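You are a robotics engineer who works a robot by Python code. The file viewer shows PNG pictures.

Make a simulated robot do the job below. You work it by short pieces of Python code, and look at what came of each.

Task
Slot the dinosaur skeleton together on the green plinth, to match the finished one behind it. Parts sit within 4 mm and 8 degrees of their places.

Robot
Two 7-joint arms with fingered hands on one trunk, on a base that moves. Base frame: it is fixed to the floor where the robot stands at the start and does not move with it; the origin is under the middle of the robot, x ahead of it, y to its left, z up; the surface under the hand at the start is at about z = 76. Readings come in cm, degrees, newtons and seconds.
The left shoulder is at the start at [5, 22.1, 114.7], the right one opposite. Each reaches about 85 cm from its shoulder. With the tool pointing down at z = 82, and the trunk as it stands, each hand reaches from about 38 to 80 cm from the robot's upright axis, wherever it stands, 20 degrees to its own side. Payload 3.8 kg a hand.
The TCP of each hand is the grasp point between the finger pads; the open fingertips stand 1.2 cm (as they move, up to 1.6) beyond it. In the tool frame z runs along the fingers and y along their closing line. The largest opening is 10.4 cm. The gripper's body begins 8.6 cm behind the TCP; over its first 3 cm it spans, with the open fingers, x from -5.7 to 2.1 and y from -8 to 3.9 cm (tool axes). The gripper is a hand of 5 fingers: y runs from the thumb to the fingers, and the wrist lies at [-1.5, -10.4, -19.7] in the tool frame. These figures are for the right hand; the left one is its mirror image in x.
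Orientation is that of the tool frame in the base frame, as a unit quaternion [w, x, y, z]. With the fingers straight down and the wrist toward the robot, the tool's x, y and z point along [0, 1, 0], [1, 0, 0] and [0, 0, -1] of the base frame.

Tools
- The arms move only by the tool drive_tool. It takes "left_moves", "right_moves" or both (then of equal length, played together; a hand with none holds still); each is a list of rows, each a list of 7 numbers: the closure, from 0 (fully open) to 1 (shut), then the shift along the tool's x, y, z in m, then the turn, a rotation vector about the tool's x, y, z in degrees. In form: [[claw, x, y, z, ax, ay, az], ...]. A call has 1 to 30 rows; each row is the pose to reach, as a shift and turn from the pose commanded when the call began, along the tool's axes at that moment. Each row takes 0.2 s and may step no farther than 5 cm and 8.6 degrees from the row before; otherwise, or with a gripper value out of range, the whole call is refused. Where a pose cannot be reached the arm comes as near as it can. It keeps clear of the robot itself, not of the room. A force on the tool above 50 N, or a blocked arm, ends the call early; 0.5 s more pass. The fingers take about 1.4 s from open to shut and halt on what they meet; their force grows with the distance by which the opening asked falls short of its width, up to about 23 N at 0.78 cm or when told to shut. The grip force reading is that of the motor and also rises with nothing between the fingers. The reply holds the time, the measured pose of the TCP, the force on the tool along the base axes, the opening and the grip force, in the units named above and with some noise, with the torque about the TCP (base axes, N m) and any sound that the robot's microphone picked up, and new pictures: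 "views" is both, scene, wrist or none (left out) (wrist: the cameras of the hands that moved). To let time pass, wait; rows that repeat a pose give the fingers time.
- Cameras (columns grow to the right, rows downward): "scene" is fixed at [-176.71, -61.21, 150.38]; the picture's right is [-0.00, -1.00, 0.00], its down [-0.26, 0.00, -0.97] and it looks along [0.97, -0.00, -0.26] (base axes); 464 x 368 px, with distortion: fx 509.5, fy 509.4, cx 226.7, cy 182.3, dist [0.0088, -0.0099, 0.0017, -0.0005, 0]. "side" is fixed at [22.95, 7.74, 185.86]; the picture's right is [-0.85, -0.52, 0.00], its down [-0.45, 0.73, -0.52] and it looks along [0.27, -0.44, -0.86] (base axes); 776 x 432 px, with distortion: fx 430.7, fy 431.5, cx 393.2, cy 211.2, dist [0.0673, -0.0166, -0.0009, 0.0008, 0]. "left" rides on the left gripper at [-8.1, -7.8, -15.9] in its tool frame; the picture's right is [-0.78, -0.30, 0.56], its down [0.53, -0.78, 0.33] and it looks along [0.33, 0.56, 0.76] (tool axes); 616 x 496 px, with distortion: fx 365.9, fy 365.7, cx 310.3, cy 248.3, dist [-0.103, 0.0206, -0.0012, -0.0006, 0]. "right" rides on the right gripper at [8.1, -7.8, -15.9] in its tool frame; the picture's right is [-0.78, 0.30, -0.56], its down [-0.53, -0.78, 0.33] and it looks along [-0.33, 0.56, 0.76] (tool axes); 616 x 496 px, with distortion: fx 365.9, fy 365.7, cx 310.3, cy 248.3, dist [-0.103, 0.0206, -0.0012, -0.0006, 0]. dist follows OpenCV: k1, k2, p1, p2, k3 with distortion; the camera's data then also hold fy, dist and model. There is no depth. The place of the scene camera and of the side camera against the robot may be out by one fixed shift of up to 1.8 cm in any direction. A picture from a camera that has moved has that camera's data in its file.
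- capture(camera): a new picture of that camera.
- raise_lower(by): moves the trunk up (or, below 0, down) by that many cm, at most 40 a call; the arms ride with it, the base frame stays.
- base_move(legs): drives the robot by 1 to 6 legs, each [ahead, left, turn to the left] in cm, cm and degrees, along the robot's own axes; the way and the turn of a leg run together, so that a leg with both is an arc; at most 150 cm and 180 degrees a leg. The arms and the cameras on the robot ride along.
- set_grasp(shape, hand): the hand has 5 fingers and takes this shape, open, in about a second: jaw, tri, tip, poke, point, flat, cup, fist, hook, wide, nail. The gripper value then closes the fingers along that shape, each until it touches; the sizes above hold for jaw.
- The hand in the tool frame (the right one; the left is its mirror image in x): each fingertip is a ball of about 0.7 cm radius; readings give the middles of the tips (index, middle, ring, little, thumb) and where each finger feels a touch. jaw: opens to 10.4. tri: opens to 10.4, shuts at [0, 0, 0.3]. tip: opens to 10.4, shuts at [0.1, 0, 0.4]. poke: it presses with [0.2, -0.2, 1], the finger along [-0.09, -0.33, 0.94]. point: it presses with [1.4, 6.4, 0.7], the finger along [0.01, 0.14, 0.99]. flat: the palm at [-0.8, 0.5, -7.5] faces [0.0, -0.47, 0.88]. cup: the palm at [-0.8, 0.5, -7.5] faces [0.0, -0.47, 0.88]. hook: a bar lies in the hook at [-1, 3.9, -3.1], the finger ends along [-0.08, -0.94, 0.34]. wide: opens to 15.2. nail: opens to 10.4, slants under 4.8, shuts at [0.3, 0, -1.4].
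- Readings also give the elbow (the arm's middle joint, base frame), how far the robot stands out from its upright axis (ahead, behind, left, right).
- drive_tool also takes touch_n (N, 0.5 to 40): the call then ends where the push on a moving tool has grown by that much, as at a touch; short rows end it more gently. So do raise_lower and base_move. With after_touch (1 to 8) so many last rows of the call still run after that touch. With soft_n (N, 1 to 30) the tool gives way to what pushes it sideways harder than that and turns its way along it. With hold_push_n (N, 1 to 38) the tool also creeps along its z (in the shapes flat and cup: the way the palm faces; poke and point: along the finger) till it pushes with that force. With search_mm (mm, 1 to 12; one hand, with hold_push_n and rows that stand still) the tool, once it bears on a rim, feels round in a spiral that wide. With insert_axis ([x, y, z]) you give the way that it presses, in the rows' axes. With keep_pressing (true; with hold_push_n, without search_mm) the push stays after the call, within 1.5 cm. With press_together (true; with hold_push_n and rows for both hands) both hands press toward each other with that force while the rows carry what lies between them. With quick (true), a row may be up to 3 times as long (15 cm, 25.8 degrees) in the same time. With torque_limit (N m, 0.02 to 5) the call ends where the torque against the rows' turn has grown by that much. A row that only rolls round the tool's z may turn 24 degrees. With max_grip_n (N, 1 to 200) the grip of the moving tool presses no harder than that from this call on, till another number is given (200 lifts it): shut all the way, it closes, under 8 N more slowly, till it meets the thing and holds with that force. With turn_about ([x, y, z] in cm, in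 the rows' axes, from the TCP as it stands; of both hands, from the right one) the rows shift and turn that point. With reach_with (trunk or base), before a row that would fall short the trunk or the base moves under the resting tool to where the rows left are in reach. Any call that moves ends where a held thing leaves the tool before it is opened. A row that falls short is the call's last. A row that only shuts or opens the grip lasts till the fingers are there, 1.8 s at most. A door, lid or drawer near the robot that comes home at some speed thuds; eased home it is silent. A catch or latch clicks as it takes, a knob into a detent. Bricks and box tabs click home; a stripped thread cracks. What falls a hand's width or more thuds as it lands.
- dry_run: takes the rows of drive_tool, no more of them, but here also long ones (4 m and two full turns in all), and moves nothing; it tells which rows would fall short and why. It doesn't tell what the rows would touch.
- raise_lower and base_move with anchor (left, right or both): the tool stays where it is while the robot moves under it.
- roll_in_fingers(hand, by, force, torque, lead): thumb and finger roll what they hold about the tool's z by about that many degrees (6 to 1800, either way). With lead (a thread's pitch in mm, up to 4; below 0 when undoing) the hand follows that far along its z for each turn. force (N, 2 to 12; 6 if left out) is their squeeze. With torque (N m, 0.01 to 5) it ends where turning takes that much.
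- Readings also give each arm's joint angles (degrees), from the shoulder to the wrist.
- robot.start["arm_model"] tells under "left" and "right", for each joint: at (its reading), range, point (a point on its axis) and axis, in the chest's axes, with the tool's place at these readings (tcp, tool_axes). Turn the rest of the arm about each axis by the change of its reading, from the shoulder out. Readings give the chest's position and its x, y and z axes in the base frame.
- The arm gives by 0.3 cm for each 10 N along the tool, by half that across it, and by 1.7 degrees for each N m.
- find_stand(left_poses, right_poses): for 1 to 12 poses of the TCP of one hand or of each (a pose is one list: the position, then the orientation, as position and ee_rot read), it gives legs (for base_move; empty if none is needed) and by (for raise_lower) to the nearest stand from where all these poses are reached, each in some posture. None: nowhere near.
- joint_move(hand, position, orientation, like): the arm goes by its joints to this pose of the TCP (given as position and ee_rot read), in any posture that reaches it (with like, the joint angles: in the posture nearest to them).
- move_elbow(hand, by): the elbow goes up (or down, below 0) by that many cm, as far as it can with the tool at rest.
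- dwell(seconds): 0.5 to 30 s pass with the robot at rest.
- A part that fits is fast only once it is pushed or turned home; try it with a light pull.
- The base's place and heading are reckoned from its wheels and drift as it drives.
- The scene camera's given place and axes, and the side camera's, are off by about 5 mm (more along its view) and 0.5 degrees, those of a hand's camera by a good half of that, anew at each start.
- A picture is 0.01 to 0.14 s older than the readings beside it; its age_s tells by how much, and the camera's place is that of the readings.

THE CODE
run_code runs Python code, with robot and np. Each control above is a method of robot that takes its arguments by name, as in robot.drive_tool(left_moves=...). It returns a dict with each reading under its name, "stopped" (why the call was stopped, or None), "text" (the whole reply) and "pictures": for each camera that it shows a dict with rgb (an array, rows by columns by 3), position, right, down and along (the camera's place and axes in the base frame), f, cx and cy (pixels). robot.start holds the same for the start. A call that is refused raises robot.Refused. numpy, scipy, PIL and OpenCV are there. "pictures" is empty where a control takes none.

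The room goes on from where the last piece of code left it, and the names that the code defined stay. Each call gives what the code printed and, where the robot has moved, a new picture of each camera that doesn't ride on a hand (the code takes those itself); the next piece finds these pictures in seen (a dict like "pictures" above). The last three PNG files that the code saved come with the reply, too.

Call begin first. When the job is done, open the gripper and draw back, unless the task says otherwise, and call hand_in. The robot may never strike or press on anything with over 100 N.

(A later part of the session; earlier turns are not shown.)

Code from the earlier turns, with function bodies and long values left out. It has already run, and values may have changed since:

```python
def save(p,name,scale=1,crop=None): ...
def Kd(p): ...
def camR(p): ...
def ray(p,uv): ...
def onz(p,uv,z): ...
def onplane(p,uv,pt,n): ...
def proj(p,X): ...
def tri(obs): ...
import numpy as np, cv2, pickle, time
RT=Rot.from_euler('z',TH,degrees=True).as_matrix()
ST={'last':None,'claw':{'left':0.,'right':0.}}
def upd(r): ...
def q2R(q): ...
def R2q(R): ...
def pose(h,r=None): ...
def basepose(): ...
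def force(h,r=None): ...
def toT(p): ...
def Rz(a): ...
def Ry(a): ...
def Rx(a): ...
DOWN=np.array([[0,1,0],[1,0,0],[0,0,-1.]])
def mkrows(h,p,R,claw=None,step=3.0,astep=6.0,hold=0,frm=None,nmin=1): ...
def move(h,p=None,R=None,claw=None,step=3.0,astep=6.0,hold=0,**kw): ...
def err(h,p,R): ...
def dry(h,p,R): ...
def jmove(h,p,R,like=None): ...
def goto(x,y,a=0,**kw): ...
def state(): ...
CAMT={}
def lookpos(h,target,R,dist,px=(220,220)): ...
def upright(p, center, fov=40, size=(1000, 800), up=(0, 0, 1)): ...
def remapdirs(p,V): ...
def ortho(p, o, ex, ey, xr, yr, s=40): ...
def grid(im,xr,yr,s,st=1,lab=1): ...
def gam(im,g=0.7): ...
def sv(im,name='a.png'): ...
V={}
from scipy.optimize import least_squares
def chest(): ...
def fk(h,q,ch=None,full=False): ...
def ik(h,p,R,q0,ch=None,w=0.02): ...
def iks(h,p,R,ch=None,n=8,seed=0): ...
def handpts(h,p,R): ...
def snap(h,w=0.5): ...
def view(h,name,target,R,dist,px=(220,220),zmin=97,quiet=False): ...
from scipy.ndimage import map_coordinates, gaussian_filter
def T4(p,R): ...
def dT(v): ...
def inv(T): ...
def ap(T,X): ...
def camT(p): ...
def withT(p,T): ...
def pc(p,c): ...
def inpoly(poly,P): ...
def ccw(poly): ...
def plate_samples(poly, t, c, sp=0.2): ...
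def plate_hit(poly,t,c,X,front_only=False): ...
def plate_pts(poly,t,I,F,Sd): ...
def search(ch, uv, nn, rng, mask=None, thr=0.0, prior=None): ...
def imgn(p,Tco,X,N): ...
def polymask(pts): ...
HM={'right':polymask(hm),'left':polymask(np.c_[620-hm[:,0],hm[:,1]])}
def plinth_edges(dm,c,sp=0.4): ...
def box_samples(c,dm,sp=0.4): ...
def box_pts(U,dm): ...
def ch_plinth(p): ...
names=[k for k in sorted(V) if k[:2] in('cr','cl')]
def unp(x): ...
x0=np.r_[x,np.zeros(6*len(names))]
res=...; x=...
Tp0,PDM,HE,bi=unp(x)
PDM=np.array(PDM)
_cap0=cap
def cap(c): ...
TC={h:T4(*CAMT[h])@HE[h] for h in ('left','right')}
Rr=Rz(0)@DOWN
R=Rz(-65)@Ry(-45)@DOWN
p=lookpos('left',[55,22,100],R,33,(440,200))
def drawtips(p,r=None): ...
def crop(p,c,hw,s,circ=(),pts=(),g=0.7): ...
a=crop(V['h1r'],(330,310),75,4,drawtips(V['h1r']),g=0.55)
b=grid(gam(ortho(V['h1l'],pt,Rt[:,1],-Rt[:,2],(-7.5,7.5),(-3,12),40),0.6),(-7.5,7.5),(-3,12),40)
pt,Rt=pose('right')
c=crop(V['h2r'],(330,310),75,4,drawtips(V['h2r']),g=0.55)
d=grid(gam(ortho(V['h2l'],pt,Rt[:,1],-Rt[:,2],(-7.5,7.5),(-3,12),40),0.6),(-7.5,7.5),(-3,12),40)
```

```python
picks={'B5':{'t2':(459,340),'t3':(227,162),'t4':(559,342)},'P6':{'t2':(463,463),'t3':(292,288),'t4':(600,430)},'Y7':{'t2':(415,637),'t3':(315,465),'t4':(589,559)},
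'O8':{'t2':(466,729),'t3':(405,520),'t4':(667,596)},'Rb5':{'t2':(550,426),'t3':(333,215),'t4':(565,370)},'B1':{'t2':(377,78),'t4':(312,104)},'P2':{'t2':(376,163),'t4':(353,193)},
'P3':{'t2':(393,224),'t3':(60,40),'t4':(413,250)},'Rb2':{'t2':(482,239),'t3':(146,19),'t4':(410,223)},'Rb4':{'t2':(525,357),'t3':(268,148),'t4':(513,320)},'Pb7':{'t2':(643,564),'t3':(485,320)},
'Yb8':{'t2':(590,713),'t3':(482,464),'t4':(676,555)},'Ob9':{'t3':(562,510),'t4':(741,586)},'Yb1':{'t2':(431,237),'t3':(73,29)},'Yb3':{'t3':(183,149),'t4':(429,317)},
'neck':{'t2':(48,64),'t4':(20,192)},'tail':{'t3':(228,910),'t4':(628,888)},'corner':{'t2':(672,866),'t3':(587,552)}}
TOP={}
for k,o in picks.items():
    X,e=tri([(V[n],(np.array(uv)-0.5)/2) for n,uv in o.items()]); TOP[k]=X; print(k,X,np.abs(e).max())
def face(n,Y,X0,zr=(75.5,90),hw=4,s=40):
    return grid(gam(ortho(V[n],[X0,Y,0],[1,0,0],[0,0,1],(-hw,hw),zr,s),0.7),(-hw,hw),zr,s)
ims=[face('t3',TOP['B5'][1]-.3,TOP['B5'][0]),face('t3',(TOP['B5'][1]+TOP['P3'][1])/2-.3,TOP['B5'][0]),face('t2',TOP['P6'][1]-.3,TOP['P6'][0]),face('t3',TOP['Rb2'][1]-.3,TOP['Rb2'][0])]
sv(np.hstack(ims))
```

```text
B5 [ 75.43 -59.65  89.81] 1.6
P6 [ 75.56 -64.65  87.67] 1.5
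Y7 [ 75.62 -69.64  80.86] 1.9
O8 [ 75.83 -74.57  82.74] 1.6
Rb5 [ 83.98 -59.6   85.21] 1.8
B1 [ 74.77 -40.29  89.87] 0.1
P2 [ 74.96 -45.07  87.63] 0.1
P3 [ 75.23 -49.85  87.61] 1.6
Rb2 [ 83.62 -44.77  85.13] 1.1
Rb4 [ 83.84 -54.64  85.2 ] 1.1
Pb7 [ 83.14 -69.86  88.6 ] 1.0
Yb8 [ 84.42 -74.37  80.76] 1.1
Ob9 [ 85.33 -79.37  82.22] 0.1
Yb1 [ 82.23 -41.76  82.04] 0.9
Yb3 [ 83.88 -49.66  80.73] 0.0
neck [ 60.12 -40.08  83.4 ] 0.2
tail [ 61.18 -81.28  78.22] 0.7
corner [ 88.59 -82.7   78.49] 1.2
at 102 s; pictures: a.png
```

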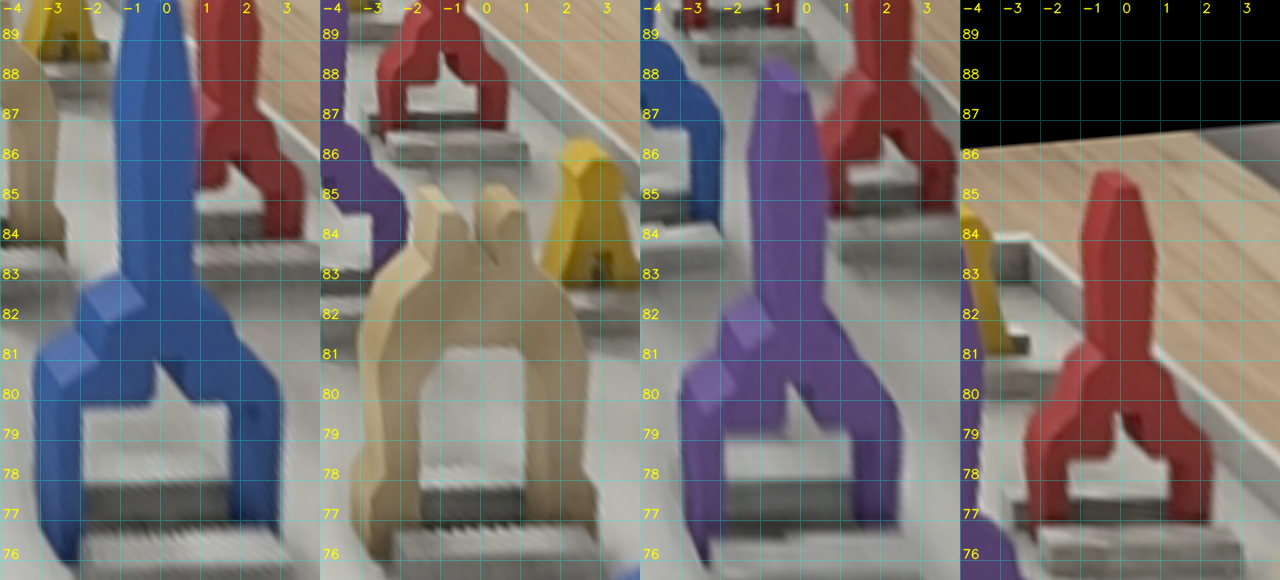

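```python
lib5=r'''
WT=T4(np.zeros(3),RT.T)   # world <- base readings
def pose(h,r=None):
    r=r or ST['last']; return ap(WT,r[h+'_position']), WT[:3,:3]@q2R(r[h+'_ee_rot'])
def Tt_(h): return T4(*pose(h))
def yawof(R): return float(np.degrees(np.arctan2(R[1,0],R[0,0])))
def basepose():
    x,y,a=ST['last']['robot x, y, heading']; p=ap(WT,[x,y,0]); return np.array([p[0],p[1],a+yawof(WT)])
def force(h,r=None,mean=False):
    r=r or ST['last']; k=h+'_mean force' if mean and h+'_mean force' in r else h+'_contact_force'
    return WT[:3,:3]@np.array(r[k],float)
def chest():
    r=ST['last']; return ap(WT,r['chest position']), WT[:3,:3]@np.array(r['chest axes'],float).T
def cap(c):
    p=dict(robot.capture(camera=c)['pictures'][c]); p['rgb']=np.asarray(p['rgb']).astype(np.uint8); p['cam']=c; p['cal']=True
    T=WT@camT(p)
    if c in ('left','right'):
        p['Tt']=T@inv(T4(*CAMT[c])); T=T@HE[c]; p['tips']=np.array(ST['last'][c+'_fingertips']); p['shape']=ST['last'][c+'_shape']
        p['other']=(Tt_('left' if c=='right' else 'right'),np.array(ST['last'][('left' if c=='right' else 'right')+'_fingertips']),ST['last'][('left' if c=='right' else 'right')+'_shape'])
    return withT(p,T)
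def jmove(h,p,R,like=None):
    kw={} if like is None else {'like':[float(x) for x in like]}; B=inv(WT)
    return upd(robot.joint_move(hand=h,position=[float(x) for x in ap(B,p)],orientation=R2q(B[:3,:3]@R),**kw))
def state():
    r=ST['last']; print('t',r['time_s'],'base',basepose(),'chest',chest()[0],'trunk',r['trunk travel left (down, up)'])
    for h in ('left','right'):
        p,R=pose(h); print(h,p,'z',R[:,2],'y',R[:,1],'gap',r[h+'_finger_gap'],'gf',r[h+'_finger_force'],'F',force(h),'J',np.round(r[h+'_joint angles']),'elb',ap(WT,r[h+'_elbow']))
def reloc(D,pics=()):
    global WT
    WT=D@WT
    for p in pics:
        q=withT(p,D@camT(p)); p.update(q)
        if 'Tt' in p: p['Tt']=D@p['Tt']
        if 'other' in p: p['other']=(D@p['other'][0],)+tuple(p['other'][1:])
def fakechest(x,y,a,z=118):
    bow=np.interp(z,[115.2,127.3],[8.1,2.2]); off=np.interp(z,[115.2,127.3],[1.3,-1.7])
    return np.array([x,y,z])+Rz(a)@[off,0,0], Rz(a)@Ry(bow)
def hand_spheres(h,tips,shape):
    s=1 if h=='right' else -1; t=np.array(tips,float)*[s,1,1]; ch=[]
    def finger(tip,mcp,folded):
        if folded: return [(mcp,.95),(np.array([(tip[0]*2+mcp[0])/3,2.2+(tip[2]+4.67)*0.4,tip[2]+1.45]),.85),(np.array([tip[0],0.2,tip[2]+1.45]),.78),(tip,.72)]
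        o=np.clip((tip[1]-1.2)/4.7,-.2,1)
        return [(mcp,.95),(np.array([(tip[0]+mcp[0])/2,3.9+o*2.4,-2.9-o*.5]),.85),(np.array([tip[0],tip[1]+1.45-o*.9,tip[2]-1.05-o*.6]),.78),(tip,.72)]
    for i,m in enumerate(([.8,3.7,-7.7],[-1.1,3.7,-7.7],[-2.9,3.5,-7.9],[-4.7,3,-8.5])):
        ch.append(finger(t[i],np.array(m),t[i][2]<-3))
    o=np.clip((-t[4][1]-1.3)/4.6,-.2,1)
    ch.append([(np.array([.3,-2.3,-8.5]),1.7),(np.array([.1,-2.6-o*1.6,-5]),1.35),(np.array([t[4][0],t[4][1]-.65+o*.8,t[4][2]-1.65]),.85),(t[4],.75)])
    for xx in (-4.2,-1.7,0.8): ch.append([(np.array([xx,2.6,-8.6]),1.65),(np.array([xx,-3,-11]),1.9),(np.array([xx*.6-.7,-8,-14.5]),2.8)])
    ch.append([(np.array([-1.5,-8,-15]),3.8),(np.array([-1.5,-10.4,-19.7]),4.5)])
    S=[]
    for c in ch:
        for (a,ra),(b,rb) in zip(c[:-1],c[1:]):
            n=int(np.linalg.norm(a-b)/0.4)+2
            for f in np.linspace(0,1,n): S.append(np.r_[a+(b-a)*f,ra+(rb-ra)*f])
    S=np.array(S); S[:,0]*=s
    return S
def tiptips(gap,h='right'):
    t=np.array([[0.12,gap/2+.62,0.35],[-0.86,-0.4,-4.67],[-2.45,-0.71,-5.64],[-3.76,-0.81,-6.23],[0,-gap/2-.78,0.33]])
    return t*[1 if h=='right' else -1,1,1]
def mirror(half):
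    half=np.array(half,float); return np.vstack([half,half[::-1]*[-1,1]])
def cloud(poly,t,T,sp=0.2):
    e=np.roll(poly,-1,0)-poly; P=[]
    for a,d in zip(poly,e):
        n=int(np.linalg.norm(d)/sp)+1; P+=[a+d*f for f in np.arange(n)/n]
    lo,hi=poly.min(0),poly.max(0); G=np.stack(np.meshgrid(np.arange(lo[0],hi[0],.35),np.arange(lo[1],hi[1],.35)),-1).reshape(-1,2)
    P=np.vstack([P,G[inpoly(poly,G)]])
    return ap(T,np.vstack([np.c_[P[:,0],np.full(len(P),y),P[:,1]] for y in np.linspace(-t/2,t/2,2+int(t/0.7))]))
def clear(h,T,tips,clouds):
    S=hand_spheres(h,tips,None); S=np.vstack([S,[(8.1 if h=='right' else -8.1),-7.8,-17,3.2]]); C=ap(T,S[:,:3]); out={}
    for k,X in clouds.items():
        if np.linalg.norm(X.mean(0)-T[:3,3])>45: continue
        d=np.linalg.norm(C[:,None]-X[None],axis=2)-S[:,3,None]; out[k]=round(float(d.min()),2)
    return dict(sorted(out.items(),key=lambda kv:kv[1])[:4])
def handmask(p,grow=0.15):
    m=np.zeros(p['rgb'].shape[:2],np.uint8); h=p['cam']; o='left' if h=='right' else 'right'
    for hh,T,tips in ((h,camT(p)@inv(TC[h]),p['tips']),(o,p['other'][0],p['other'][1])):
        S=hand_spheres(hh,tips,None); c=ap(inv(camT(p))@T,S[:,:3]); k=(c[:,2]>3)&(np.abs(c[:,0])<c[:,2]*1.3)&(np.abs(c[:,1])<c[:,2]*1.1)
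        if hh==h: k&=S[:,2]>-9.5
        uv=pc(p,c[k]); rr=(S[k,3]+grow)*p['f']/c[k,2]+1.5
        for a,b in zip(uv,rr): cv2.circle(m,(int(a[0]),int(a[1])),int(b),1,-1)
    body=np.array([(392,210),(410,188),(440,188),(500,228),(616,320),(616,496),(490,496),(430,385),(400,290)])
    cv2.fillPoly(m,[(body if h=='right' else np.c_[620-body[:,0],body[:,1]]).astype(np.int32)],1)
    return m>0
'''
exec(lib5); open('lib5.py','w').write(lib5)
HALF={'B':[(.35,4.6),(.35,3.8),(.6,3.4),(1.85,3.4),(1.85,0),(2.95,0),(2.95,4.0),(1.9,4.9),(1.6,5.6),(.75,6.4),(.85,11),(.35,13.3)],
'P':[(.35,3.9),(.35,3.1),(.6,2.7),(1.5,2.7),(1.5,0),(2.55,0),(2.55,3.3),(1.6,4.2),(1.35,4.8),(.75,5.6),(.85,9.4),(.35,11.15)],
'R':[(.35,3.2),(.35,2.4),(.6,2.0),(1.25,2.0),(1.25,0),(2.15,0),(2.15,2.7),(1.35,3.5),(1.15,4.1),(.72,4.8),(.85,7.4),(.35,8.7)],
'O':[(.35,2.3),(.35,1.5),(.6,1.1),(1.0,1.1),(1.0,0),(1.8,0),(1.8,1.9),(1.2,2.6),(1.0,3.2),(.72,3.8),(.82,5.3),(.35,6.3)],
'Y':[(.35,1.3),(.35,.5),(.6,0.05),(.7,0.02),(.8,0),(1.4,0),(1.35,.9),(1.1,1.6),(.9,2.2),(.72,2.8),(.8,3.6),(.35,4.35)],
'L':[(.35,7.1),(.35,7.8),(.6,8.2),(1.15,8.2),(1.3,7.0),(2.3,6.0),(2.65,4.6),(2.5,1.6),(2.8,.9),(2.7,0),(1.3,0),(1.3,3.8),(.8,4.9)]}
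POLY={k:mirror(v) for k,v in HALF.items()}
ZF=76.5
TRAY={}
for j,k in enumerate('BPPLBPYOO'): TRAY['f%d'%(j+1)]=[k,T4([75.43+(j-4)*0.13,-59.65-(j-4)*4.93,ZF],Rz(1.5))]
for j,k in enumerate('YRYRRLPYO'): TRAY['b%d'%(j+1)]=[k,T4([83.98+(j-4)*0.13,-59.55-(j-4)*4.93,ZF],Rz(1.5))]
def trayclouds(skip=()): return {n:cloud(POLY[k],.6,T) for n,(k,T) in TRAY.items() if n not in skip}
for nm in ('f4','b6'):
  for tilt in (30,40,50):
    R=Ry(-tilt)@Rz(91.5)@DOWN; p=TRAY[nm][1][:3,3]+[0,0,6.1]-R[:,2]*.35
    print(nm,tilt,clear('right',T4(p,R),tiptips(2.0),trayclouds()))
    for hd in (0,25):
      for dy in (5,20):
        ch=fakechest(7,p[1]+dy,hd); q,e,m=ik('right',p,R,[50,40,-60,70,70,-50,-70],ch); print('   ',hd,dy,np.round(q),round(e,1),round(m))
```

```text
f4 30 {'f3': 0.32, 'f4': 0.6, 'f5': 1.25, 'f2': 4.69}
    0 5 [ 65.  17. -56.  53.  80. -50. -85.] 0.0 40
    0 20 [  59.   28.  -41.   52.   85.  -61. -102.] 0.0 50
    25 5 [ 34.  54. -30.  86.  76. -48. -70.] 0.0 58
    25 20 [ 12.  55.   1.  82.  87. -58. -93.] 0.0 57
f4 40 {'f4': 0.5, 'f3': 0.52, 'f5': 1.43, 'f2': 4.79}
    0 5 [ 59.  22. -57.  64.  74. -41. -84.] 0.0 45
    0 20 [  51.   31.  -36.   63.   82.  -53. -105.] 0.0 54
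    25 5 [ 32.  60. -37.  93.  70. -32. -65.] 0.0 51
    25 20 [  3.  49.  11.  88.  82. -52. -99.] 0.0 56
f4 50 {'f4': 0.55, 'f3': 0.64, 'f5': 1.53, 'f2': 4.89}
    0 5 [ 56.  26. -59.  71.  69. -29. -83.] 0.0 49
    0 20 [  43.   32.  -32.   70.   82.  -44. -112.] 0.0 55
    25 5 [ 31.  64. -44.  97.  53. -20. -51.] 0.0 47
    25 20 [  -2.   43.   16.   93.   80.  -46. -108.] 0.0 51
b6 30 {'b5': 0.4, 'b6': 0.6, 'b7': 1.23, 'f5': 1.98}
    0 5 [  78.   -2.  -50.   11.   89.  -48. -111.] 3.7 9
    0 20 [  77.   11.  -43.   11.   90.  -57. -122.] 3.7 9
    25 5 [ 51.  39. -30.  55.  77. -55. -89.] 0.0 53
    25 20 [  45.   47.  -15.   49.   85.  -64. -107.] 0.0 47
b6 40 {'b5': 0.49, 'b6': 0.5, 'f6': 0.61, 'f5': 0.93}
    0 5 [  75.   -2.  -45.   12.   89.  -42. -121.] 1.6 10
    0 20 [  75.   11.  -38.   11.   91.  -53. -132.] 1.7 9
    25 5 [ 43.  42. -27.  66.  74. -44. -89.] 0.0 64
    25 20 [  32.   46.   -4.   60.   83.  -57. -111.] 0.0 58
b6 50 {'f6': -1.02, 'f5': 0.37, 'b6': 0.55, 'b5': 0.61}
    0 5 [  70.    0.  -41.   18.   90.  -36. -129.] 0.1 16
    0 20 [  70.   10.  -20.   15.   82.  -49. -144.] 0.2 13
    25 5 [ 38.  46. -31.  72.  75. -31. -90.] 0.0 69
    25 20 [  23.   42.    5.   67.   82.  -50. -119.] 0.0 53
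at 102 s; pictures: none, as the robot has not moved
```

```python
def rel(p,R):
    b=basepose(); return np.array([b[0],b[1],0])+Rz(b[2])@np.array(p,float), Rz(b[2])@R
move('left',*rel([42,28,112],Rz(-30)@Ry(-25)@DOWN))
upd(robot.set_grasp(shape='fist',hand='left'))
upd(robot.set_grasp(shape='tip',hand='right'))
move('right',*rel([46,-24,114],Rz(20)@Ry(-20)@DOWN),claw=0.8)
upd(robot.raise_lower(by=-6)); state()
print(ST['last']['left_fingertips'],ST['last']['right_fingertips'])
goto(7,-48,25); state()
```

```text
t 110.1 base [ 6.51 30.84 -0.2 ] chest [  6.16  31.09 120.85] trunk [-28.0, 17.6]
left [ 48.76  58.76 106.16] z [ 0.37 -0.22 -0.9 ] y [ 0.78 -0.45  0.43] gap 9.61 gf 0.1 F [-0.   -0.22  0.1 ] J [-10.  44.  33. 137.  74. -66. -11.] elb [  7.67  74.74 100.49]
right [ 52.23   6.79 108.01] z [ 0.33  0.11 -0.94] y [0.88 0.31 0.35] gap 1.82 gf 0.1 F [-0.26  0.32  1.4 ] J [ 49.  96. -40. 137.  64. -39.  39.] elb [ 10.76 -20.05 122.97]
[[-0.59, -0.59, -5.75], [0.98, -0.73, -5.68], [2.49, -0.88, -6.41], [3.64, -0.89, -6.68], [-1.98, 1.81, -1.97]] [[0.0, 1.66, 0.42], [-0.97, -0.34, -4.73], [-2.46, -0.68, -5.46], [-3.69, -0.82, -6.2], [0.0, -1.75, 0.31]]
STOPPED: stopped in leg 1: the robot was blocked (the scanner: something stands in the base's way); the commanded pose is now the measured one
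t 119.5 base [ 24.17 -44.12  24.4 ] chest [ 23.66 -44.21 120.84] trunk [-28.0, 17.6]
left [ 50.87  -1.63 106.08] z [ 0.42 -0.04 -0.9 ] y [ 0.9  -0.09  0.43] gap 9.61 gf 0.1 F [-1.04 -0.38 -0.6 ] J [-11.  44.  33. 137.  74. -66. -11.] elb [  6.57  -4.3  100.76]
right [ 75.67 -47.54 107.85] z [ 0.25  0.24 -0.94] y [0.67 0.65 0.35] gap 1.82 gf 0.0 F [ 0.1   0.49 -0.5 ] J [ 49.  96. -41. 137.  63. -39.  39.] elb [ 49.47 -89.25 122.83]
at 119 s; pictures: scene, side
```

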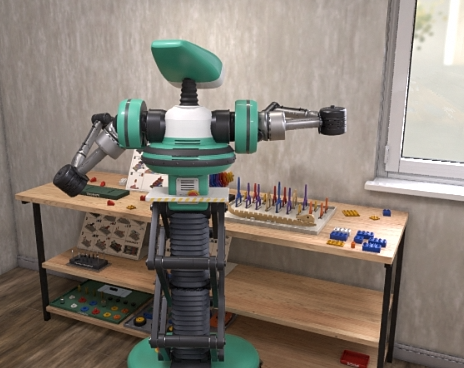

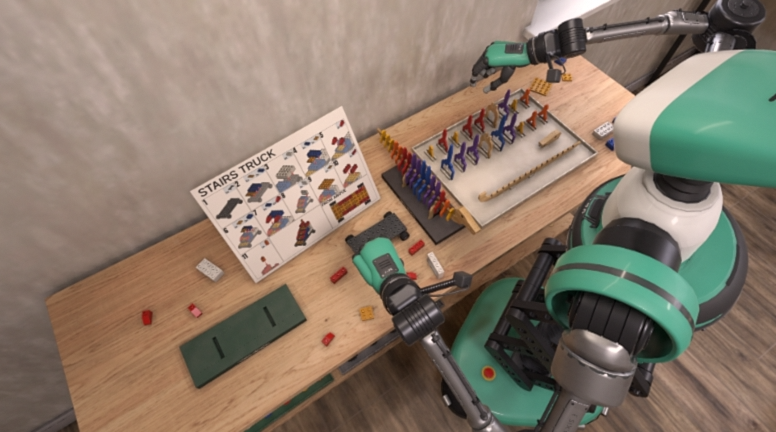

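```python
print(ST['last']['text'][:300], ST['last']['stands out'])
def goto(x,y,a=None,**kw):
    b=basepose(); d=Rz(b[2]).T@np.array([x-b[0],y-b[1],0]); legs=[]
    if np.linalg.norm(d)>0.3: legs.append([float(d[0]),float(d[1]),0.])
    if a is not None and abs(a-b[2])>1.5: legs.append([0.,0.,float(a-b[2])])
    if legs: return upd(robot.base_move(legs=legs,**kw))
goto(9,-44.1); goto(9,-48); state(); print(ST['last']['stands out'])
```

```text
time_s: 119.5
left_position: [45.21, -23.37, 106.08]
left_ee_rot: [0.19, 0.85, 0.479, 0.107]
left_contact_force: [-1.1, 0.1, -0.6]
left_moment: [-0.01, -0.01, 0.01]
left_finger_gap: 9.61
left_finger_force: 0.1
left_shape: fist
left_fingertips: [[-0.59, -0.59, -5.75], [0.98, -0.73, -5.68], [2.49, -0. [49.2, 34.4, 51.0, 58.4]
t 122.9 base [  9.47 -47.63  24.3 ] chest [  8.6  -47.65 120.87] trunk [-28.0, 17.6]
left [ 36.07  -5.22 106.  ] z [ 0.42 -0.05 -0.9 ] y [ 0.9  -0.09  0.43] gap 9.61 gf 0.1 F [ 0.62 -0.37 -0.3 ] J [-11.  44.  33. 137.  74. -66. -11.] elb [ -8.1   -7.38 100.72]
right [ 60.75 -50.95 107.86] z [ 0.25  0.24 -0.94] y [0.68 0.65 0.35] gap 1.82 gf 0.0 F [ 0.43 -0.68  0.5 ] J [ 49.  96. -41. 137.  63. -39.  39.] elb [ 34.28 -92.59 122.62]
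[49.2, 38.8, 51.1, 58.3]
at 123 s; pictures: scene, side
```

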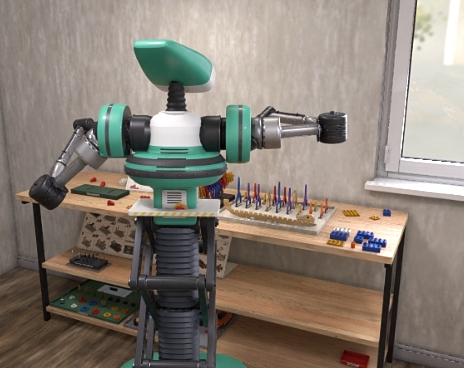

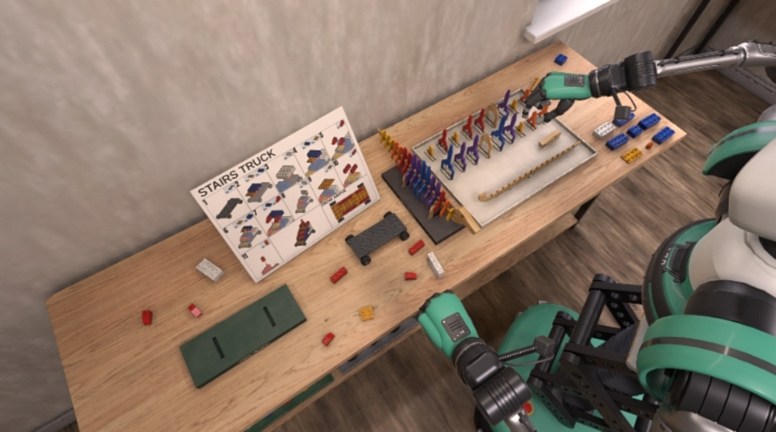

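```python
i=0
for yaw,tilt,tg,d,px in [(20,10,[76,-48,80],32,(200,215)),(50,20,[77,-50,80],32,(190,215)),(80,25,[78,-56,80],32,(190,215)),(80,25,[78,-68,80],32,(190,215)),(50,10,[77,-70,80],30,(190,215)),(10,20,[76,-68,80],32,(190,215)),(-25,15,[76,-62,80],34,(190,200)),(-5,25,[63,-64,78],30,(150,200)),(5,25,[62,-48,79],30,(170,200))]:
    view('right','s%d'%i,tg,Rz(yaw)@Ry(-tilt)@DOWN,d,px,zmin=93.5); i+=1
ims=[V['s%d'%k]['rgb'] for k in range(9) if 's%d'%k in V]
while len(ims)%3: ims.append(ims[0]*0)
sv(cv2.resize(np.vstack([np.hstack(ims[i:i+3]) for i in range(0,len(ims),3)]),None,fx=0.75,fy=0.75,interpolation=cv2.INTER_AREA))
```

```text
s0 [ 68.4  -57.75  95.53] (array([0.24, 0.05, 0.11]), 0.25) [ 41.  84. -47. 122.  42. -51.  56.] elb [ 37.75 -90.43 117.51]
s1 [ 74.97 -63.65  96.49] (array([-0.08, -0.05, -0.  ]), 0.16) [ 39.  88. -47.  95. 124. -26. -45.] elb [ 36.17 -91.54 118.98]
s2 unreachable [ 82.95 -69.5   96.94] 1.5967302484866164
s3 unreachable [ 82.95 -81.5   96.94] 5.502697809319179
s4 [ 76.87 -81.46  95.53] (array([-0.11, -0.05, -0.22]), 0.32) [ 39.  87. -44.  66. 135. -53. -67.] elb [ 36.61 -91.36 118.58]
s5 [ 65.67 -77.15  96.49] (array([ 0.05, -0.03,  0.16]), 0.27) [ 17. 129. -56. 127. 151.  23. -32.] elb [ 29.64 -89.16 136.82]
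s6 unreachable [ 60.72 -63.56  96.02] 13.196617566578288
s7 unreachable [ 51.79 -73.27  96.94] 7.140805667529369
s8 unreachable [ 51.95 -57.99  96.94] 7.616671486379708
at 133 s; pictures: scene, side, a.png
```

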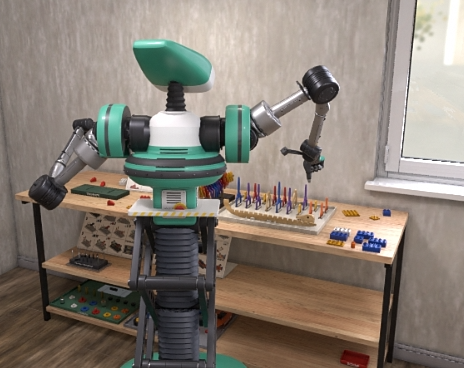

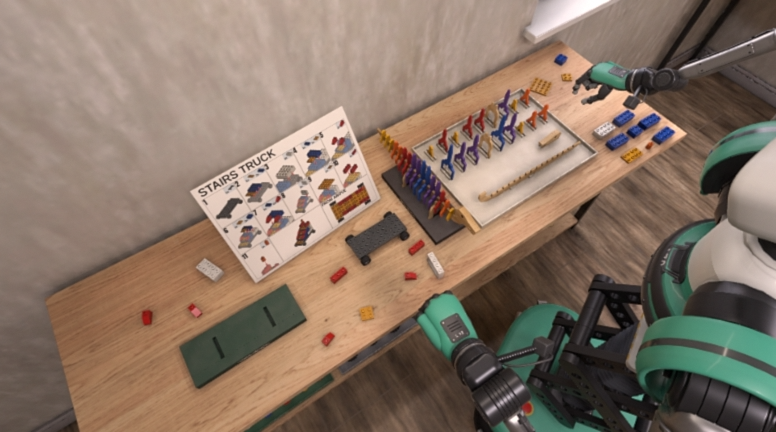

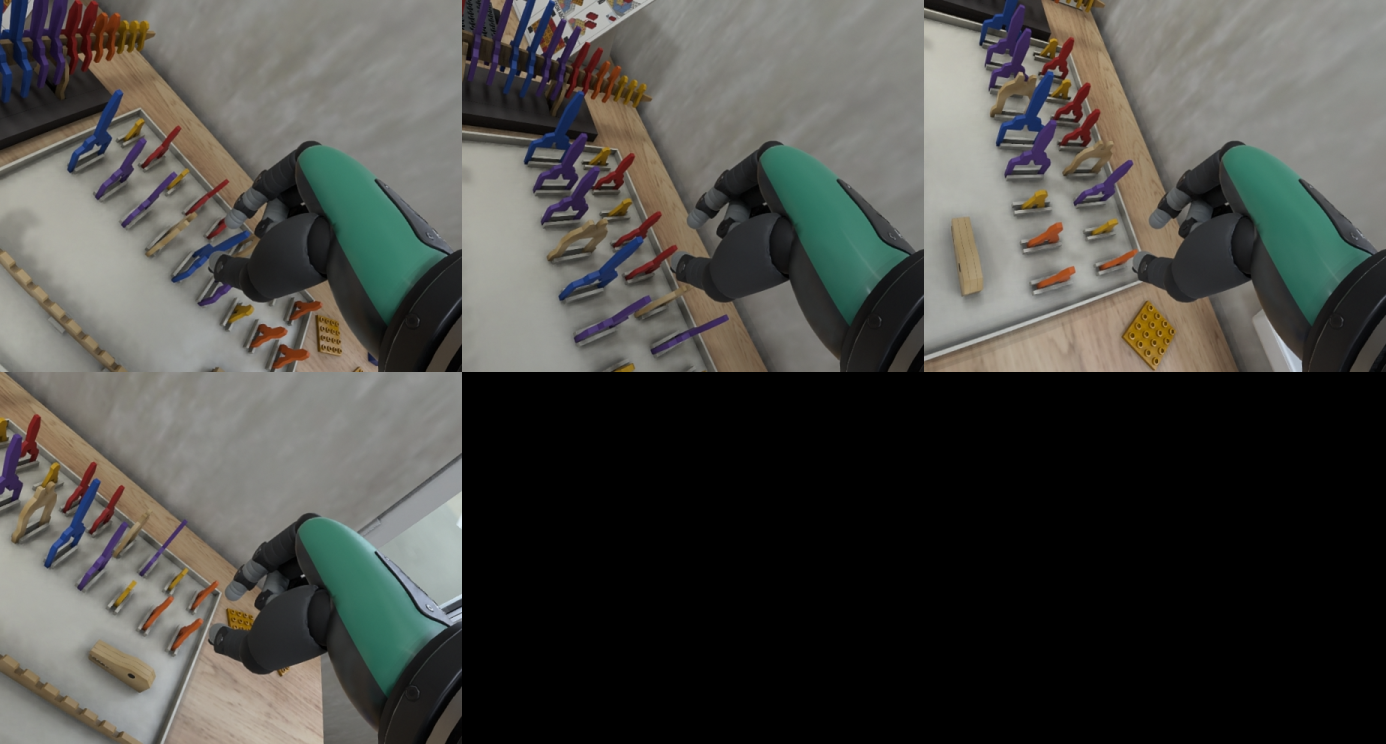

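```python
lib6=r'''
CHW={'B':(-1,0,1),'P':(.45,-1,.55),'R':(1,-1.3,.3),'O':(1,-.8,-.2),'Y':(.3,.7,-1),'L':(1,0,-1),'S':(1,0,-1),'K':(1,0,-1),'plinth':(-.7,-.3,0),'tray':(-1,0,1)}
THK={k:0.6 for k in 'BPROYLS'}; THK['K']=1.8
def chan(p,k):
    key='ch_'+str(CHW[k])
    if key not in p: p[key]=gaussian_filter(p['rgb'].astype(np.float32)@np.array(CHW[k],np.float32),0.5)
    return p[key]
def getmask(p):
    if 'mask' not in p: p['mask']=handmask(p) if ('tips' in p and p['shape']!='jaw') else HM[p['cam']]
    return p['mask']
def obj(k,T,sig=(0,0,0,0,0,0),**kw): return dict(k=k,T=np.array(T,float),sig=np.array(sig,float),**kw)
def osamples(o,cw,sp=0.2):
    c=ap(inv(o['T']),cw)
    if o['k'] in ('plinth','tray'):
        dm=PDM if o['k']=='plinth' else TDM
        U,N,Kn=box_samples(c,dm); k=Kn<2
        return dict(X=box_pts(U[k],dm),N=N[k],U=U[k])
    I,F,Sd,X,N=plate_samples(POLY[o['k']],THK[o['k']],c,sp)
    k=X[:,2]>o.get('zmin',-99)
    if 'keep' in o: k&=o['keep'](X)
    return dict(X=X[k],N=N[k],I=I[k],F=F[k],Sd=Sd[k])
def visible(name,objs,cw,Xw,Nw):
    ok=np.ones(len(Xw),bool); me=objs[name]
    if not len(Xw): return ok
    v=Xw-cw; d=np.linalg.norm(v,axis=1); v=v/d[:,None]
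    for n,o in objs.items():
        if n==name or o['k'] in ('plinth','tray'): continue
        poly=POLY[o['k']]; ctr=(poly.max(0)+poly.min(0))/2; rad=np.linalg.norm(poly.max(0)-ctr)+.6
        w=ap(o['T'],[ctr[0],0,ctr[1]])-cw; near=np.linalg.norm(np.cross(v,w),axis=1)<rad
        near&=ok
        if not near.any(): continue
        Ti=inv(o['T']); c=ap(Ti,cw); same=CHW[o['k']]==CHW[me['k']] or {o['k'],me['k']} in ({'R','O'},{'O','Y'})
        hit=plate_hit(poly,THK[o['k']]+.1,c,ap(Ti,Xw[near]+Nw[near]*.13),front_only=not same)|plate_hit(poly,THK[o['k']]+.1,c,ap(Ti,Xw[near]-Nw[near]*.13),front_only=True)
        ok[np.where(near)[0][hit]]=False
    return ok
def measure(p,Tc,name,objs,rng,sp=0.2,thr=5):
    o=objs[name]; s=osamples(o,Tc[:3,3],sp)
    if len(s['X'])==0: return None
    Tco=inv(Tc)@o['T']; uv,nn,good=imgn(p,Tco,s['X'],s['N'])
    H,W=p['rgb'].shape[:2]; good&=(uv[:,0]>3)&(uv[:,0]<W-4)&(uv[:,1]>3)&(uv[:,1]<H-4)
    m=getmask(p); good&=~m[np.clip(uv[:,1],0,H-1).astype(int),np.clip(uv[:,0],0,W-1).astype(int)]
    if good.sum()<2: return None
    good[good]=visible(name,objs,Tc[:3,3],ap(o['T'],s['X'][good]),s['N'][good]@o['T'][:3,:3].T)
    if good.sum()<2: return None
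    s={k:v[good] for k,v in s.items()}; uv=uv[good]; nn=nn[good]
    Q,ok,st=search(chan(p,o['k']),uv,nn,rng,m,thr=thr if o['k']!='plinth' else 9)
    s.update(uv=uv,nn=nn,Q=Q,ok=ok,st=st); return s
def fit(views,objs,rngs=(8,5,3,2,2),vsig=(.07,.07,.07,.12,.12,.12),drift=None,shapes=None,use=None,sp=0.2,verbose=False,thk=False,boxdim=False):
    # views get small corrections (world axes, about the tool point); drift: sigma of common (x,y,yaw) per group
    idx={}; sig=[]
    def add(key,s): idx[key]=np.arange(len(sig),len(sig)+len(s)); sig.extend(s)
    for i,p in enumerate(views): add(('v',i),list(vsig))
    if drift is not None:
        for g in set(p.get('grp',0) for p in views): add(('d',g),list(drift[g] if isinstance(drift,dict) else drift))
    for n,o in objs.items():
        if o['sig'].any(): add(('o',n),list(o['sig']))
    for k,s in (shapes or {}).items():
        nv=len(HALF[k]) if k in HALF else len(POLY[k]); add(('s',k),list(np.broadcast_to(s,(nv,2)).ravel()))
    if thk: add('t',[0.1])
    if boxdim: add('bd',[1,1,.3])
    sig=np.maximum(np.array(sig,float),1e-5); x=np.zeros(len(sig))
    T0={n:o['T'].copy() for n,o in objs.items()}; P0={k:np.array(HALF[k] if k in HALF else POLY[k],float) for k in (shapes or {})}; TH0=dict(THK); TD0=np.array(TDM,float)
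    piv=[p['Tt'][:3,3] for p in views]; pv=np.mean(piv,0)
    def about(c,v): return T4(c,np.eye(3))@dT(v)@T4(-c,np.eye(3))
    def Dg(g):
        if drift is None: return np.eye(4)
        d=x[idx[('d',g)]]; return about(pv,[d[0],d[1],0,0,0,d[2]])
    def apply():
        for n,o in objs.items():
            if ('o',n) in idx:
                pz=np.array(o.get('piv',(0,0,0)),float); o['T']=T0[n]@about(pz,x[idx[('o',n)]])
        for k in P0:
            h=P0[k]+x[idx[('s',k)]].reshape(-1,2)
            if k in HALF: HALF[k]=h; POLY[k]=mirror(h)
            else: POLY[k]=h
        if thk:
            for k in 'BPROYLS': THK[k]=TH0[k]+x[idx['t'][0]]
        if boxdim: TDM[:3]=TD0[:3]+x[idx['bd']]
        return [Dg(p.get('grp',0))@about(piv[i],x[idx[('v',i)]])@camT(p) for i,p in enumerate(views)]
    k_=np.pi/180
    for rng in rngs:
        Tcs=apply(); Js=[];rs=[];M={}; ws=[]
        for i,p in enumerate(views):
            Ti=inv(Tcs[i])
            for n,o in objs.items():
                if (use is not None and n not in use) or o.get('occ'): continue
                s=measure(p,Tcs[i],n,objs,rng,sp)
                if s is None: continue
                M[(i,n)]=s; ok=s['ok']
                if not ok.any(): continue
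                X=s['X'][ok]; Xw=ap(o['T'],X); nn=s['nn'][ok]; uv=s['uv'][ok]
                r=((uv-s['Q'][ok])*nn).sum(1); g=np.stack([((pc(p,ap(Ti,Xw+e*1e-3))-uv)*nn).sum(1)/1e-3 for e in np.eye(3)],1)
                J=np.zeros((len(r),len(x))); J[:,idx[('v',i)]]=-np.c_[g,np.cross(Xw-piv[i],g)*k_]
                if drift is not None: J[:,idx[('d',p.get('grp',0))]]=-np.c_[g[:,:2],np.cross(Xw-pv,g)[:,2]*k_]
                gl=g@o['T'][:3,:3]
                if ('o',n) in idx: J[:,idx[('o',n)]]=np.c_[gl,np.cross(X-np.array(o.get('piv',(0,0,0))),gl)*k_]
                if ('s',o['k']) in idx:
                    N=len(POLY[o['k']]); ii=idx[('s',o['k'])]; ar=np.arange(len(r))
                    for vi,w in ((s['I'][ok],1-s['F'][ok]),((s['I'][ok]+1)%N,s['F'][ok])):
                        sg=np.ones(len(r))
                        if o['k'] in HALF: sg=np.where(vi>=N//2,-1,1); vi=np.where(vi>=N//2,N-1-vi,vi)
                        np.add.at(J,(ar,ii[2*vi]),gl[:,0]*w*sg); np.add.at(J,(ar,ii[2*vi+1]),gl[:,2]*w)
                if thk and o['k'] in 'BPROYLS': J[:,idx['t'][0]]=gl[:,1]*s['Sd'][ok]/2
                if boxdim and o['k']=='tray': J[:,idx['bd']]=gl*s['U'][ok][:,:3]
                Js.append(J); rs.append(r); ws.append(np.full(len(r),o.get('w',1.)))
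        if not Js: print('fit: nothing seen'); return None
        J=np.vstack(Js); r=np.concatenate(rs); w0=np.concatenate(ws); dx=np.zeros(len(x))
        for j in range(8):
            c=max(0.45,rng/3*(0.8**j)); w=w0/(1+((r+J@dx)/c)**2)/max(1.0,c)**2
            H=J.T@(J*w[:,None])+np.diag(1/sig**2); dx=-np.linalg.solve(H,J.T@(w*r)+x/sig**2)
        x+=dx; rr=r+J@dx
        if verbose: print('rng',rng,'n',len(r),'med',np.round(np.median(np.abs(rr)),2),'inl',np.round(np.mean(np.abs(rr)<1),2))
    Tcs=apply(); sd=np.sqrt(np.diag(np.linalg.inv(H)))
    q={}
    for (i,n),s in M.items():
        e=np.abs(((s['uv']-s['Q'])*s['nn']).sum(1)); q[(i,n)]=(len(e),round(float(np.mean(s['ok']&(e<0.9))),2))
    return dict(Tc=Tcs,x={k:x[v] for k,v in idx.items()},sd={k:sd[v] for k,v in idx.items()},D={g:Dg(g) for g in set(p.get('grp',0) for p in views)},q=q,M=M)
def overlay(p,Tc,objs,c=None,hw=None,s=2,names=None,g=0.7):
    pts=[]
    for n,o in objs.items():
        if names is not None and n not in names: continue
        sm=osamples(o,Tc[:3,3],0.25)
        if not len(sm['X']): continue
        Xw=ap(o['T'],sm['X']); ok=visible(n,objs,Tc[:3,3],Xw,sm['N']@o['T'][:3,:3].T); cc=ap(inv(Tc),Xw); ok&=(cc[:,2]>3)&(np.abs(cc[:,0])<cc[:,2]*1.1)&(np.abs(cc[:,1])<cc[:,2]*.9)
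        pts.append((pc(p,cc[ok]),(0,255,255) if o['k']!='B' else (255,255,0)))
    if c is None: c=(308,308); hw=308; return crop(p,c,hw,s,pts=pts,g=g)[:int(496*s)]
    if len(c)==3: c=pc(p,ap(inv(Tc),np.array([c],float)))[0]
    return crop(p,c,hw,s,pts=pts,g=g)
'''
exec(lib6); open('lib6.py','w').write(lib6)
TDM=np.array([34.5,47.5,2.0,0,0,0])
for n in ('t2','t3','t4','t1'):
    print(n,onz(V[n],np.array({'t2':[(676,869)],'t3':[(590,552)],'t4':[(323,228)],'t1':[(416,241),(118,677),(790,947)]}[n])/2,78.2))
OB={n:obj(k,T,zmin=1.2) for n,(k,T) in TRAY.items()}
sv(np.vstack([overlay(V[n],camT(V[n]),OB,(200,190),190,3)[:,:] for n in ('s1',)]))
```

```text
t2 [ 89.01 -83.07  78.2 ]
t3 [ 89.24 -82.85  78.2 ]
t4 [ 86.86 -37.51  78.2 ]
t1 [[ 88.07 -36.66  78.2 ]
 [ 54.09 -37.32  78.2 ]
 [ 55.29 -83.57  78.2 ]]
at 133 s; pictures: a.png
```

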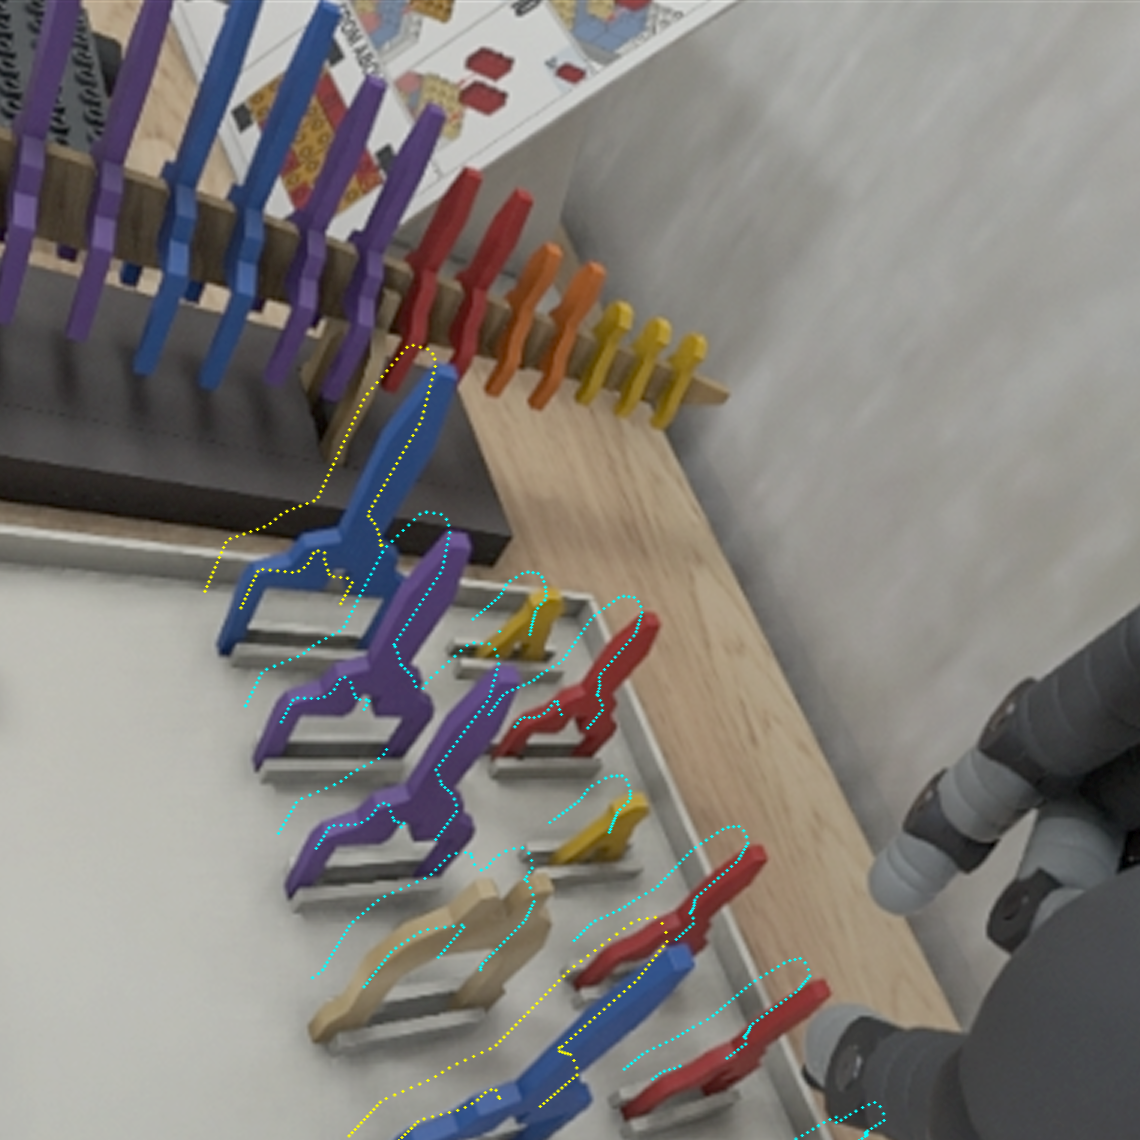

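```python
TV=['t2','t3','t4','s0','s1','s4','s5']
for n in TV: V[n]['grp']=0 if n[0]=='t' else 1
t0=time.time()
OB={n:obj(k,T,zmin=1.2) for n,(k,T) in TRAY.items()}
f=fit([V[n] for n in TV[3:]],OB,rngs=(16,12,8,5),drift=(2,2,1.5),sp=0.5,verbose=True); print(f['x'][('d',1)],time.time()-t0)
reloc(f['D'][1],[V[n] for n in TV[3:]])
OB={n:obj(k,T,(.2,.2,0,1.,0,1),zmin=1.0) for n,(k,T) in TRAY.items()}
f=fit([V[n] for n in TV],OB,rngs=(5,4,3,3,2,2),drift={0:(0,0,0),1:(.5,.5,.5)},shapes={k:0.2 for k in 'BPROYL'},thk=True,verbose=True); print(time.time()-t0)
for k in HALF: print(k,np.round(HALF[k],2).tolist())
print(THK)
for n,o in OB.items(): print(n,o['k'],o['T'][:3,3],f['x'][('o',n)][3:])
for i,n in enumerate(TV): print(n,f['x'][('v',i)])
sv(overlay(V['s1'],f['Tc'][4],OB,(190,250),150,4))
```

```text
rng 16 n 2016 med 0.74 inl 0.61
rng 12 n 2250 med 0.66 inl 0.69
rng 8 n 2250 med 0.66 inl 0.69
rng 5 n 2240 med 0.66 inl 0.69
[-0.29  0.93  0.24] 1.2753417491912842
rng 5 n 9662 med 0.13 inl 0.97
rng 4 n 10454 med 0.12 inl 0.98
rng 3 n 10295 med 0.11 inl 0.99
rng 3 n 10337 med 0.1 inl 0.99
rng 2 n 10268 med 0.1 inl 0.99
rng 2 n 10176 med 0.1 inl 0.99
6.652284860610962
B [[0.32, 4.66], [0.36, 3.83], [0.61, 3.51], [2.24, 3.49], [2.24, -0.0], [2.78, 0.0], [2.89, 3.92], [1.82, 4.79], [1.59, 5.6], [0.61, 6.18], [0.75, 10.72], [0.29, 13.55]]
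P [[0.33, 4.05], [0.37, 3.22], [0.6, 2.92], [1.93, 2.89], [1.94, 0.0], [2.49, 0.0], [2.57, 3.3], [1.62, 4.18], [1.4, 4.96], [0.6, 5.55], [0.75, 9.07], [0.29, 11.34]]
R [[0.37, 3.22], [0.39, 2.5], [0.61, 2.14], [1.58, 2.08], [1.51, -0.01], [2.17, 0.0], [2.14, 2.47], [1.37, 3.42], [1.15, 4.07], [0.6, 4.79], [0.72, 7.27], [0.27, 8.88]]
O [[0.34, 2.31], [0.35, 1.53], [0.58, 1.15], [1.07, 1.12], [1.01, -0.0], [1.93, 0.02], [1.67, 1.71], [1.12, 2.55], [0.94, 3.2], [0.65, 3.89], [0.72, 5.33], [0.29, 6.42]]
Y [[0.39, 1.61], [0.34, 0.5], [0.6, 0.05], [0.7, 0.02], [0.8, 0.0], [1.4, 0.0], [1.3, 0.88], [1.02, 1.6], [0.86, 2.2], [0.64, 2.98], [0.69, 3.87], [0.33, 4.45]]
L [[0.41, 6.94], [0.34, 7.85], [0.59, 8.27], [1.08, 8.34], [1.32, 7.02], [2.24, 6.05], [2.72, 4.53], [2.54, 1.91], [2.95, 0.97], [2.7, 0.0], [1.63, 0.0], [1.62, 3.85], [0.89, 4.89]]
{'B': np.float64(0.5442981588357703), 'P': np.float64(0.5442981588357703), 'R': np.float64(0.5442981588357703), 'O': np.float64(0.5442981588357703), 'Y': np.float64(0.5442981588357703), 'L': np.float64(0.5442981588357703), 'S': np.float64(0.5442981588357703), 'K': 1.8}
f1 B [ 74.99 -40.06  76.5 ] [-0.15 -0.   -0.16]
f2 P [ 75.1  -44.95  76.5 ] [-0.12 -0.   -0.04]
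f3 P [ 75.22 -49.86  76.5 ] [-0.09 -0.   -0.07]
f4 L [ 75.32 -54.8   76.5 ] [-0.27 -0.   -0.11]
f5 B [ 75.44 -59.72  76.5 ] [-0.21  0.   -0.33]
f6 P [ 75.55 -64.65  76.5 ] [-0.24 -0.   -0.46]
f7 Y [ 75.67 -69.6   76.5 ] [-0.32  0.   -0.82]
f8 O [ 75.78 -74.54  76.5 ] [-0.31  0.   -0.52]
f9 O [ 75.9  -79.51  76.5 ] [-0.4   0.   -0.69]
b1 Y [ 83.53 -39.84  76.5 ] [0.17 0.   0.11]
b2 R [ 83.66 -44.77  76.5 ] [-0.25 -0.    0.08]
b3 Y [ 83.77 -49.67  76.5 ] [-0.18 -0.    0.36]
b4 R [ 83.89 -54.61  76.5 ] [-0.21 -0.   -0.23]
b5 R [ 84.03 -59.52  76.5 ] [-0.22 -0.    0.17]
b6 L [ 84.15 -64.46  76.5 ] [-0.19  0.   -0.59]
b7 P [ 84.24 -69.42  76.5 ] [-0.23 -0.   -0.65]
b8 Y [ 84.33 -74.37  76.5 ] [-0.37  0.   -0.39]
b9 O [ 84.46 -79.31  76.5 ] [-0.28 -0.   -0.29]
t2 [0.12 0.08 0.02 0.1  0.16 0.  ]
t3 [-0.1   0.02 -0.05  0.09 -0.06  0.06]
t4 [-0.07 -0.    0.04  0.05 -0.07  0.12]
s0 [-0.05  0.18 -0.12  0.13  0.06  0.02]
s1 [ 0.07 -0.02 -0.12  0.04  0.09  0.06]
s4 [ 0.04 -0.13  0.07  0.06  0.09 -0.03]
s5 [-0.05 -0.03 -0.08  0.03  0.02 -0.  ]
at 133 s; pictures: a.png
```

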